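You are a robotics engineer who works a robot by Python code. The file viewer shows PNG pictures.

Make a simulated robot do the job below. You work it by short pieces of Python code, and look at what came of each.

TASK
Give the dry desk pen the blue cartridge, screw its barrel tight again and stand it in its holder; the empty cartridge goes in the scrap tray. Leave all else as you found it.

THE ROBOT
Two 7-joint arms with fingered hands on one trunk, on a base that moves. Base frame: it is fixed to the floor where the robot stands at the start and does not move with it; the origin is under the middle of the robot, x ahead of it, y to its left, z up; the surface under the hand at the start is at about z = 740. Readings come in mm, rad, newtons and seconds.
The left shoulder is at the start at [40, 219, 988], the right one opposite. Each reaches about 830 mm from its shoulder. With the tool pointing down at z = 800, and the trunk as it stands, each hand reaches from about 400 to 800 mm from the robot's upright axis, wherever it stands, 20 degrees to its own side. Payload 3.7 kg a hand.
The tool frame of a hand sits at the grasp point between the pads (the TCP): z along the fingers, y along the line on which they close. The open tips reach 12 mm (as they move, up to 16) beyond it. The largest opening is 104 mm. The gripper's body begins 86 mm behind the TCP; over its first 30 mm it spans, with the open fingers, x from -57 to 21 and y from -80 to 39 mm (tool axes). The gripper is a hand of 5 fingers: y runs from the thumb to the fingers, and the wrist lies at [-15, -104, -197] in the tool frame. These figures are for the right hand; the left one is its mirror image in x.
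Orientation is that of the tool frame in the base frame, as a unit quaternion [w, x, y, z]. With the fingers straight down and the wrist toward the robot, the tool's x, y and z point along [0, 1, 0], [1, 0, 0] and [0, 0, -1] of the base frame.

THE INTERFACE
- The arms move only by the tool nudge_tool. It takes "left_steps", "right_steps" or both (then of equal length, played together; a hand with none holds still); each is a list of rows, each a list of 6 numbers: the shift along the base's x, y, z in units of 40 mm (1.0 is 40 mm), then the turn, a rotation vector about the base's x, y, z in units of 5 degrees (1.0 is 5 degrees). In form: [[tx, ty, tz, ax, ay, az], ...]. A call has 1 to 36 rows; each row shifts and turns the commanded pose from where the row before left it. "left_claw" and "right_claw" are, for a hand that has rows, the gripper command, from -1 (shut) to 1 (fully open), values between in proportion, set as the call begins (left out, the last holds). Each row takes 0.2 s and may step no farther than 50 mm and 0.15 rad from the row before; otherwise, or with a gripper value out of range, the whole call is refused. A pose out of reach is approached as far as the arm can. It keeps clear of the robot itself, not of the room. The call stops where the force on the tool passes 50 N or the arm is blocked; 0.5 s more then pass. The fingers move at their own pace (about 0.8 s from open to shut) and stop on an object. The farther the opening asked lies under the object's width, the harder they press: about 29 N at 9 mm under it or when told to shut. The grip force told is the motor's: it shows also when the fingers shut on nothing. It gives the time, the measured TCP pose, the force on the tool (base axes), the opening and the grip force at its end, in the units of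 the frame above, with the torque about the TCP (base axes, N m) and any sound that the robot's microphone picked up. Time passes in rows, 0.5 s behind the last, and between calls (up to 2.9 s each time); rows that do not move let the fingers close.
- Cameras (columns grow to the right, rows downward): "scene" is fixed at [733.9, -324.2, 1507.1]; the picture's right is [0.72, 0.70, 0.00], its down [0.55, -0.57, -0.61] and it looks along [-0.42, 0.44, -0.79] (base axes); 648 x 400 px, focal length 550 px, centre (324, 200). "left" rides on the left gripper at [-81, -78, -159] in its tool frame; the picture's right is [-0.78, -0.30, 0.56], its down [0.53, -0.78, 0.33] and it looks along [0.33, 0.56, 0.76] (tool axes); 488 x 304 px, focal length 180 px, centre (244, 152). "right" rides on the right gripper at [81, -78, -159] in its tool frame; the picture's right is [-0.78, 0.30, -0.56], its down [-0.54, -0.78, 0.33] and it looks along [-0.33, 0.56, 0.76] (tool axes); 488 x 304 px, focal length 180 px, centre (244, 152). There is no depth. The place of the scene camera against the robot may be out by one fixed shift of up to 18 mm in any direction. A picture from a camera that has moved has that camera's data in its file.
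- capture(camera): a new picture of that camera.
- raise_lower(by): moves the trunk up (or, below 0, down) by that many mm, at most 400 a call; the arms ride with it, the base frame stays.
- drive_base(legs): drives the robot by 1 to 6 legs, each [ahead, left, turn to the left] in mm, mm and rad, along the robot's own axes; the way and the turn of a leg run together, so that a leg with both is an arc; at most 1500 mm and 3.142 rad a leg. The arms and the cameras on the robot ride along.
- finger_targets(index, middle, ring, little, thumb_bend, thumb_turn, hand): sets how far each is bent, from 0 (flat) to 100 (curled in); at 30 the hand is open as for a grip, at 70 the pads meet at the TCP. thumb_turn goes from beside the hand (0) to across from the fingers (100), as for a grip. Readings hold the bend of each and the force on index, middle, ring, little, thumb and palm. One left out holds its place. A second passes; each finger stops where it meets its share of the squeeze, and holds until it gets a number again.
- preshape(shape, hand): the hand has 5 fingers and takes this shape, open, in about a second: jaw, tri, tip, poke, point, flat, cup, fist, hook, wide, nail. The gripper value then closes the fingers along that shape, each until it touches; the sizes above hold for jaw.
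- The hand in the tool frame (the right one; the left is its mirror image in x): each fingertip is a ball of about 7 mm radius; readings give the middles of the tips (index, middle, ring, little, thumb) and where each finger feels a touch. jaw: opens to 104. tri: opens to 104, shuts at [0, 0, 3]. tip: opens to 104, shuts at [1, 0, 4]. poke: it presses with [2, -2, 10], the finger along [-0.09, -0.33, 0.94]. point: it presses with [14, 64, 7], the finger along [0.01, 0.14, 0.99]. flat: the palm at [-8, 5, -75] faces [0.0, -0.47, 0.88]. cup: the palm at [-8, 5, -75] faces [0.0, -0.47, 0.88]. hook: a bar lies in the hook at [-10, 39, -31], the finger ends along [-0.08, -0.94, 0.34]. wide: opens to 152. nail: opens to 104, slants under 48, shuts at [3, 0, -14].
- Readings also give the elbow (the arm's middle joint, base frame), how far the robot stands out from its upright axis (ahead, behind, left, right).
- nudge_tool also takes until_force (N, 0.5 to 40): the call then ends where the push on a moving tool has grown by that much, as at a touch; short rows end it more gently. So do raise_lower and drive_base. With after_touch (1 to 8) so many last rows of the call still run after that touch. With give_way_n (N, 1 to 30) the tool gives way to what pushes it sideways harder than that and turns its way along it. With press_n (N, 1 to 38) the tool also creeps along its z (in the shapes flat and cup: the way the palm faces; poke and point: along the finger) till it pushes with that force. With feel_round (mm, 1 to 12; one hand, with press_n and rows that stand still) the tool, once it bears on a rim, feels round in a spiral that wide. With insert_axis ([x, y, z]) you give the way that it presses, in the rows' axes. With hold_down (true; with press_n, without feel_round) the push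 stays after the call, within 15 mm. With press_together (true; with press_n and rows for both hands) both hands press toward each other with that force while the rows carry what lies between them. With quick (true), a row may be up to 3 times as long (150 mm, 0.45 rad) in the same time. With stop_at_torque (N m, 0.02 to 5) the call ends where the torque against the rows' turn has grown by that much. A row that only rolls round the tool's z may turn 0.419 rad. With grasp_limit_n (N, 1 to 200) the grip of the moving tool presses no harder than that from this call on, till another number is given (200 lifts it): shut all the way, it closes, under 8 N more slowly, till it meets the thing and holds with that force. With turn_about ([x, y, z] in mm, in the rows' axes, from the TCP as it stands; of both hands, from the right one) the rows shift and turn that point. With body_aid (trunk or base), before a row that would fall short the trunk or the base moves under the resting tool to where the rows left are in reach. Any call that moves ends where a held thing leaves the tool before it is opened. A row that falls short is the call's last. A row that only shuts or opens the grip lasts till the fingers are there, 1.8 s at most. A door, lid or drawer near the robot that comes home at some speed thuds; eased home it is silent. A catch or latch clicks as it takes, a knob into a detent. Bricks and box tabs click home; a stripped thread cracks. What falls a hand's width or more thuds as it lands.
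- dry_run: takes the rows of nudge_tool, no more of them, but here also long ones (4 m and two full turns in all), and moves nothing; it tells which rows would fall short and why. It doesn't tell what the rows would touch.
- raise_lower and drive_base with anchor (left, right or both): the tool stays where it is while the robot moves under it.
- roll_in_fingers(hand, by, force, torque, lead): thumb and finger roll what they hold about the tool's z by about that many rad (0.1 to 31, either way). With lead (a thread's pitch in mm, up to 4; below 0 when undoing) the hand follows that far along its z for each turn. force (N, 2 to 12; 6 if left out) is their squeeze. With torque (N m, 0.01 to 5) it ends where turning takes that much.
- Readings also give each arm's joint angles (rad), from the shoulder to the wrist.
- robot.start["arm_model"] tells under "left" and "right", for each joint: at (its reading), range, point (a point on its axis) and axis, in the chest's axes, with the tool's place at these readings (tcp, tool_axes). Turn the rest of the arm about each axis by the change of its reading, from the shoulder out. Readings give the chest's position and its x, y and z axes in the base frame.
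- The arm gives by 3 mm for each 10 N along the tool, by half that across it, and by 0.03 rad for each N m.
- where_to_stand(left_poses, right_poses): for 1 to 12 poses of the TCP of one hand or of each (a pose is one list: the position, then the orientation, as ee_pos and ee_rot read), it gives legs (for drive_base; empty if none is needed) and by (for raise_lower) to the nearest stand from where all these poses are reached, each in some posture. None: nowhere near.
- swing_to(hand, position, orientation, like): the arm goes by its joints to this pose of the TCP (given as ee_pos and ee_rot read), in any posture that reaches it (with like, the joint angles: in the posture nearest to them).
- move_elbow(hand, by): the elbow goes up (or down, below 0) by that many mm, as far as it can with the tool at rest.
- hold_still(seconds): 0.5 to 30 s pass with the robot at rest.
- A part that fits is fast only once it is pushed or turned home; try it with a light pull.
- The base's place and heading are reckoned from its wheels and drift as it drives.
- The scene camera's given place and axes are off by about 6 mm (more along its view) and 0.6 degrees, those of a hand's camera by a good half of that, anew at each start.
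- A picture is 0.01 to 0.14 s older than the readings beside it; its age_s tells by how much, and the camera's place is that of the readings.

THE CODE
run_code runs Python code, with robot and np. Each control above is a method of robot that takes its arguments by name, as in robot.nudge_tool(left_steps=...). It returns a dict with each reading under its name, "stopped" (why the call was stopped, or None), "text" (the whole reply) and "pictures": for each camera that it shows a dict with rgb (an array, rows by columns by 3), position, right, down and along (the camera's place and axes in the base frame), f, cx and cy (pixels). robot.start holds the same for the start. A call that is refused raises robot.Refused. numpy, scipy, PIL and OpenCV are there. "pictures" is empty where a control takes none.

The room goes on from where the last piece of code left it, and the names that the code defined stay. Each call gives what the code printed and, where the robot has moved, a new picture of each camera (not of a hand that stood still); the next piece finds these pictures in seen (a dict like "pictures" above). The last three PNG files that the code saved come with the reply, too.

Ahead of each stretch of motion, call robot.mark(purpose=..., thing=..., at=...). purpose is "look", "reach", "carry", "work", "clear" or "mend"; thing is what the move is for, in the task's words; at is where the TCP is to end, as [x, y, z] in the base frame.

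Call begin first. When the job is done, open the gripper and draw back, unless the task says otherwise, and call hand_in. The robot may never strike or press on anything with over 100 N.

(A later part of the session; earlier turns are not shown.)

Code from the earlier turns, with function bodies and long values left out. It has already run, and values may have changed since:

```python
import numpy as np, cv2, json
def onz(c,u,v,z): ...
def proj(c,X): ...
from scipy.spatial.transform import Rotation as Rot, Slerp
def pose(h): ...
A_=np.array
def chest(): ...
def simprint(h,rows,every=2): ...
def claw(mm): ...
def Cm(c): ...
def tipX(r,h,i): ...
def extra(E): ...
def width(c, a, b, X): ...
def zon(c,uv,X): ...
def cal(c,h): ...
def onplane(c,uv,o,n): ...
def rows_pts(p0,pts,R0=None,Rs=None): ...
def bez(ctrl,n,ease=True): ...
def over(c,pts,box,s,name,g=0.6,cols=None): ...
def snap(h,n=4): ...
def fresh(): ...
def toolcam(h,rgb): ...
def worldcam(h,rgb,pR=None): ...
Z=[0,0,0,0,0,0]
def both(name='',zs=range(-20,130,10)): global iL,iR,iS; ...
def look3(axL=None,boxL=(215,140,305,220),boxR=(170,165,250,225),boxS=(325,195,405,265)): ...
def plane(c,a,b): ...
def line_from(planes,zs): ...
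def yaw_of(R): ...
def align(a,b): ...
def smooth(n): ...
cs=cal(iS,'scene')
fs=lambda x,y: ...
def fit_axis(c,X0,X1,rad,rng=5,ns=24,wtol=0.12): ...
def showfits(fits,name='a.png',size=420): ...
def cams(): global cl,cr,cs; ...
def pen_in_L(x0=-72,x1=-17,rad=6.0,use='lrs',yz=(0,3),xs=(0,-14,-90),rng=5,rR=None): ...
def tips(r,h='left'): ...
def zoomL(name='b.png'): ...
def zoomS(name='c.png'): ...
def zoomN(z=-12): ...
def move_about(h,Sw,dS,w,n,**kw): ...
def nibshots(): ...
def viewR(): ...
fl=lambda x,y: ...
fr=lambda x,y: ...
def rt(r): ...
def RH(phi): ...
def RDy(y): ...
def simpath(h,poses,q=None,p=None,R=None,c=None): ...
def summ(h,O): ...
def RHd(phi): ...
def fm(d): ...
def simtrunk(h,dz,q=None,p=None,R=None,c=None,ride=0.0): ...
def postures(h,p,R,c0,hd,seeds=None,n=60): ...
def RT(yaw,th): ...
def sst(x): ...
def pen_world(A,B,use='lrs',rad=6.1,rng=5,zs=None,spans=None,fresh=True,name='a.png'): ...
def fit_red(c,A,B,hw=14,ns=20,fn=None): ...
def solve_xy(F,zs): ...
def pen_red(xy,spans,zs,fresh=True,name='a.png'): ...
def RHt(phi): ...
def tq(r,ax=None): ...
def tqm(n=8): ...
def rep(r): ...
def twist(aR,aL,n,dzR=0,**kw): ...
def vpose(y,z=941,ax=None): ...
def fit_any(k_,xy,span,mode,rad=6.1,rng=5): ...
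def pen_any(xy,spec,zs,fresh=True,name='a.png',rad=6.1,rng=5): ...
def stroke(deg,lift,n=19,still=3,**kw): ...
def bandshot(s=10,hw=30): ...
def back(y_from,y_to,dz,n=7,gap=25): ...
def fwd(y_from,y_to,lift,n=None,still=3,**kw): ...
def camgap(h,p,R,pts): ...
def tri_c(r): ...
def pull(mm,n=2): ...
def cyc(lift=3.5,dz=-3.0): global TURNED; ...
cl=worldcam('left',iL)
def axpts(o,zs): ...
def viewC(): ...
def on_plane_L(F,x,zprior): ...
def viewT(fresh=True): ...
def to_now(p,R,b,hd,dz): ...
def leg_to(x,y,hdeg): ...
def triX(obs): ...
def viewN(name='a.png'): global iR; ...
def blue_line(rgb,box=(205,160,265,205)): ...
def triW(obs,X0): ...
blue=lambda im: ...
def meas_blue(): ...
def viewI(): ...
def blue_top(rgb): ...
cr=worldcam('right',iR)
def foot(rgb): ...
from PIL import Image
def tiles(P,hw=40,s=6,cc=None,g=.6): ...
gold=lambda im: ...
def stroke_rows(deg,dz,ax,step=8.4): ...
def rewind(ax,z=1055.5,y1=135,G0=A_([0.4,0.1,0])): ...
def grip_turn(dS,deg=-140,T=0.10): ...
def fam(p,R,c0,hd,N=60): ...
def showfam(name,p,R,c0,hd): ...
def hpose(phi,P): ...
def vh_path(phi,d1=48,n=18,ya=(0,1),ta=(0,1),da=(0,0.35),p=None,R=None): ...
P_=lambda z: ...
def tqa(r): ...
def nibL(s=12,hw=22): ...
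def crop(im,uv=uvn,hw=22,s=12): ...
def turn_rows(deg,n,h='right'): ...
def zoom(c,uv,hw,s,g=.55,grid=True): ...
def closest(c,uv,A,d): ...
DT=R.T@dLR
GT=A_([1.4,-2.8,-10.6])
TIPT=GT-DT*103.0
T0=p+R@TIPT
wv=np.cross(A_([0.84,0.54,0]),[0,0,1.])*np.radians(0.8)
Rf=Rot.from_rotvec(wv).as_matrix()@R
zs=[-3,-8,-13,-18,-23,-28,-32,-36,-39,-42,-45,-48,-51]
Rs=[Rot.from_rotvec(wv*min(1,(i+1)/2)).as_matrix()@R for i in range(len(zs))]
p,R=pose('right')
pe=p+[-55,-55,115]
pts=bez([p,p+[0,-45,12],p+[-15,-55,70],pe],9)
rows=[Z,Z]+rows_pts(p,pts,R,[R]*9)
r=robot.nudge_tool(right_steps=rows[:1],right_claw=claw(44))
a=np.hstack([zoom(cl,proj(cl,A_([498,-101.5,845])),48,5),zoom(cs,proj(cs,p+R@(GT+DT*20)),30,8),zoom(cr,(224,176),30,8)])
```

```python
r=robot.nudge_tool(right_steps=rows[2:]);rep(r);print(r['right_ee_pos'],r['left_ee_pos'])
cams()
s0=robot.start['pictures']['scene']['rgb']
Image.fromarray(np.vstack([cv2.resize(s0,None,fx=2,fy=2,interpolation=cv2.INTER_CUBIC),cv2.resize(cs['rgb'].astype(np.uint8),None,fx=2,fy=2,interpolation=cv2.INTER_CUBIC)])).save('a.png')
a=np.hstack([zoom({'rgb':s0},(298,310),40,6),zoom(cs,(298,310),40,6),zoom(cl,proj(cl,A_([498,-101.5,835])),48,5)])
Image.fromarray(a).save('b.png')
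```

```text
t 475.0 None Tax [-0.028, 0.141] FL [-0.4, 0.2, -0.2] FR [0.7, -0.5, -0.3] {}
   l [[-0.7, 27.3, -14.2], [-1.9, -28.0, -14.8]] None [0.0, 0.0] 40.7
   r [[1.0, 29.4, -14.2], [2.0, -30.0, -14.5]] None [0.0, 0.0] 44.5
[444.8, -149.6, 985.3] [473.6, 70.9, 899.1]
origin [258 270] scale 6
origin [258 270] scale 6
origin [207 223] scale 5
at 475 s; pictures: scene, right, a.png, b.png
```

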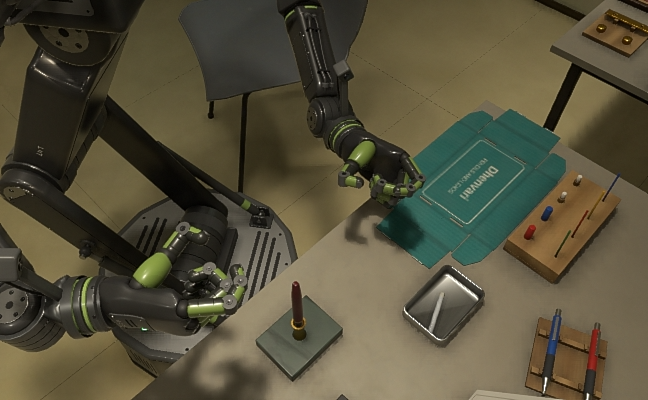

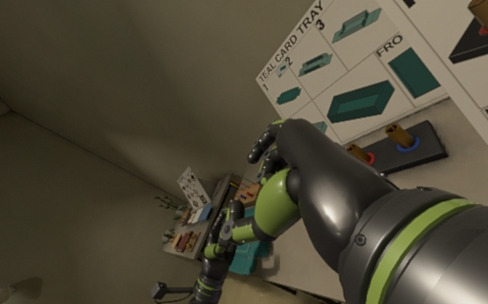

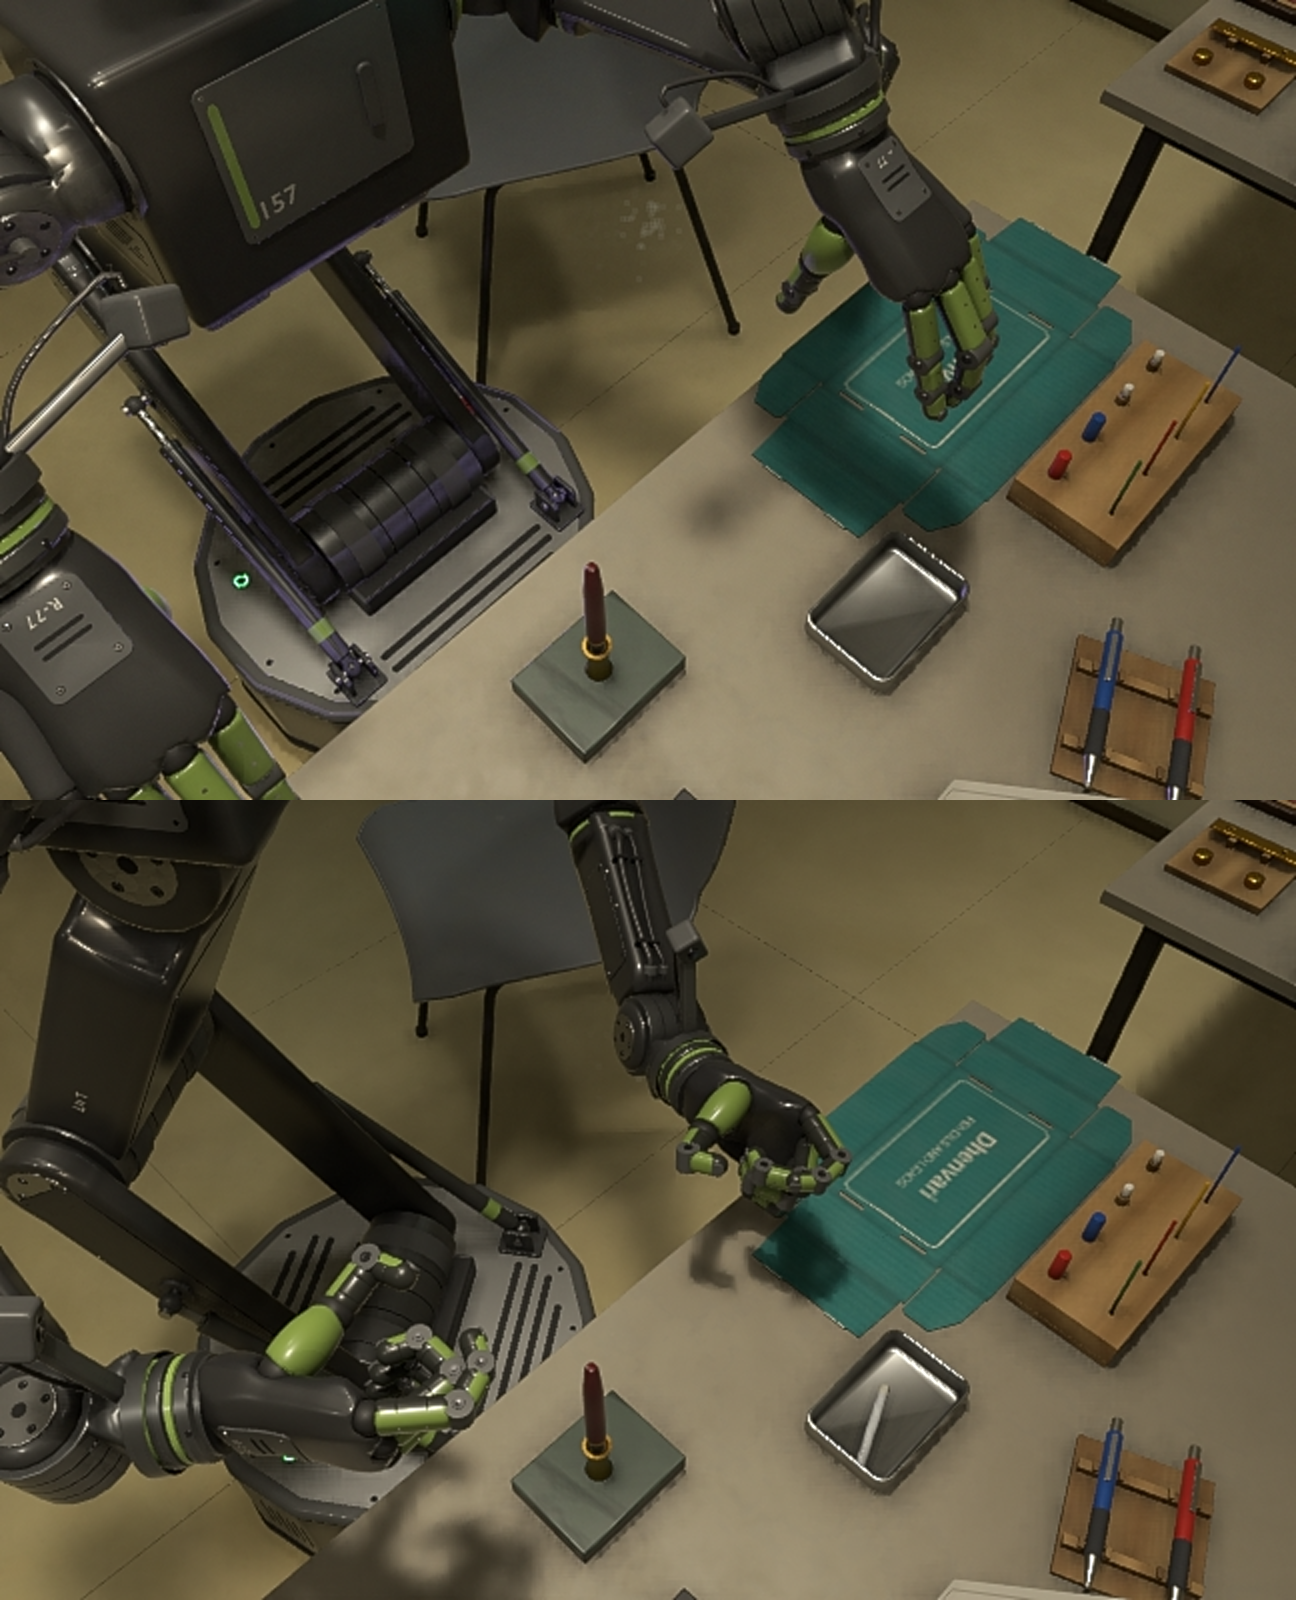

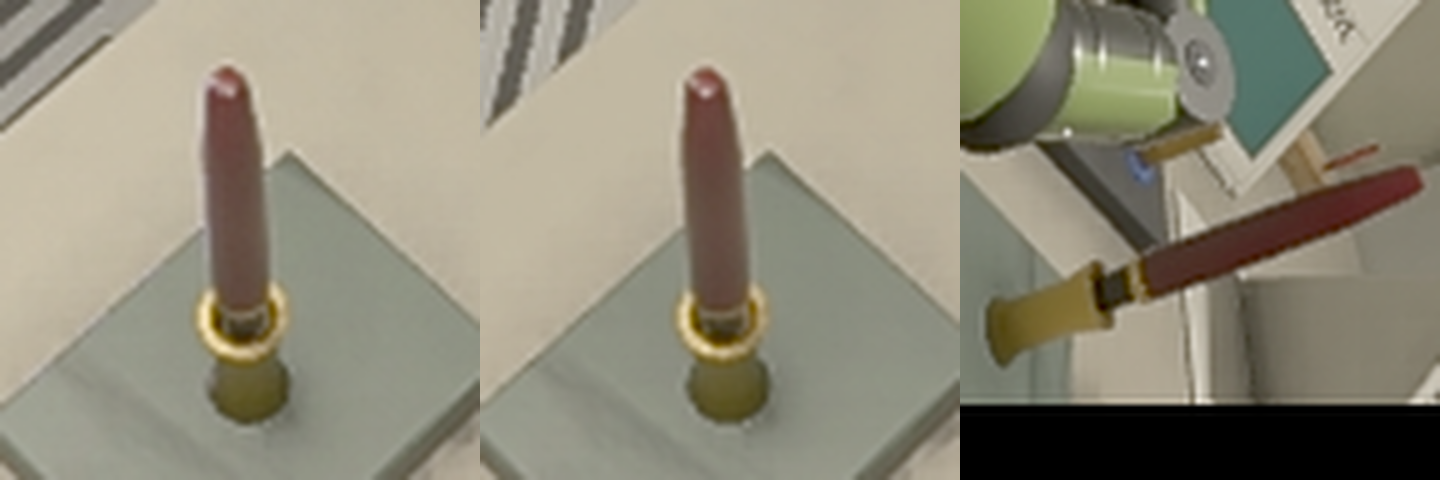

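Request:
hand_in()

```text
Handed in.
```

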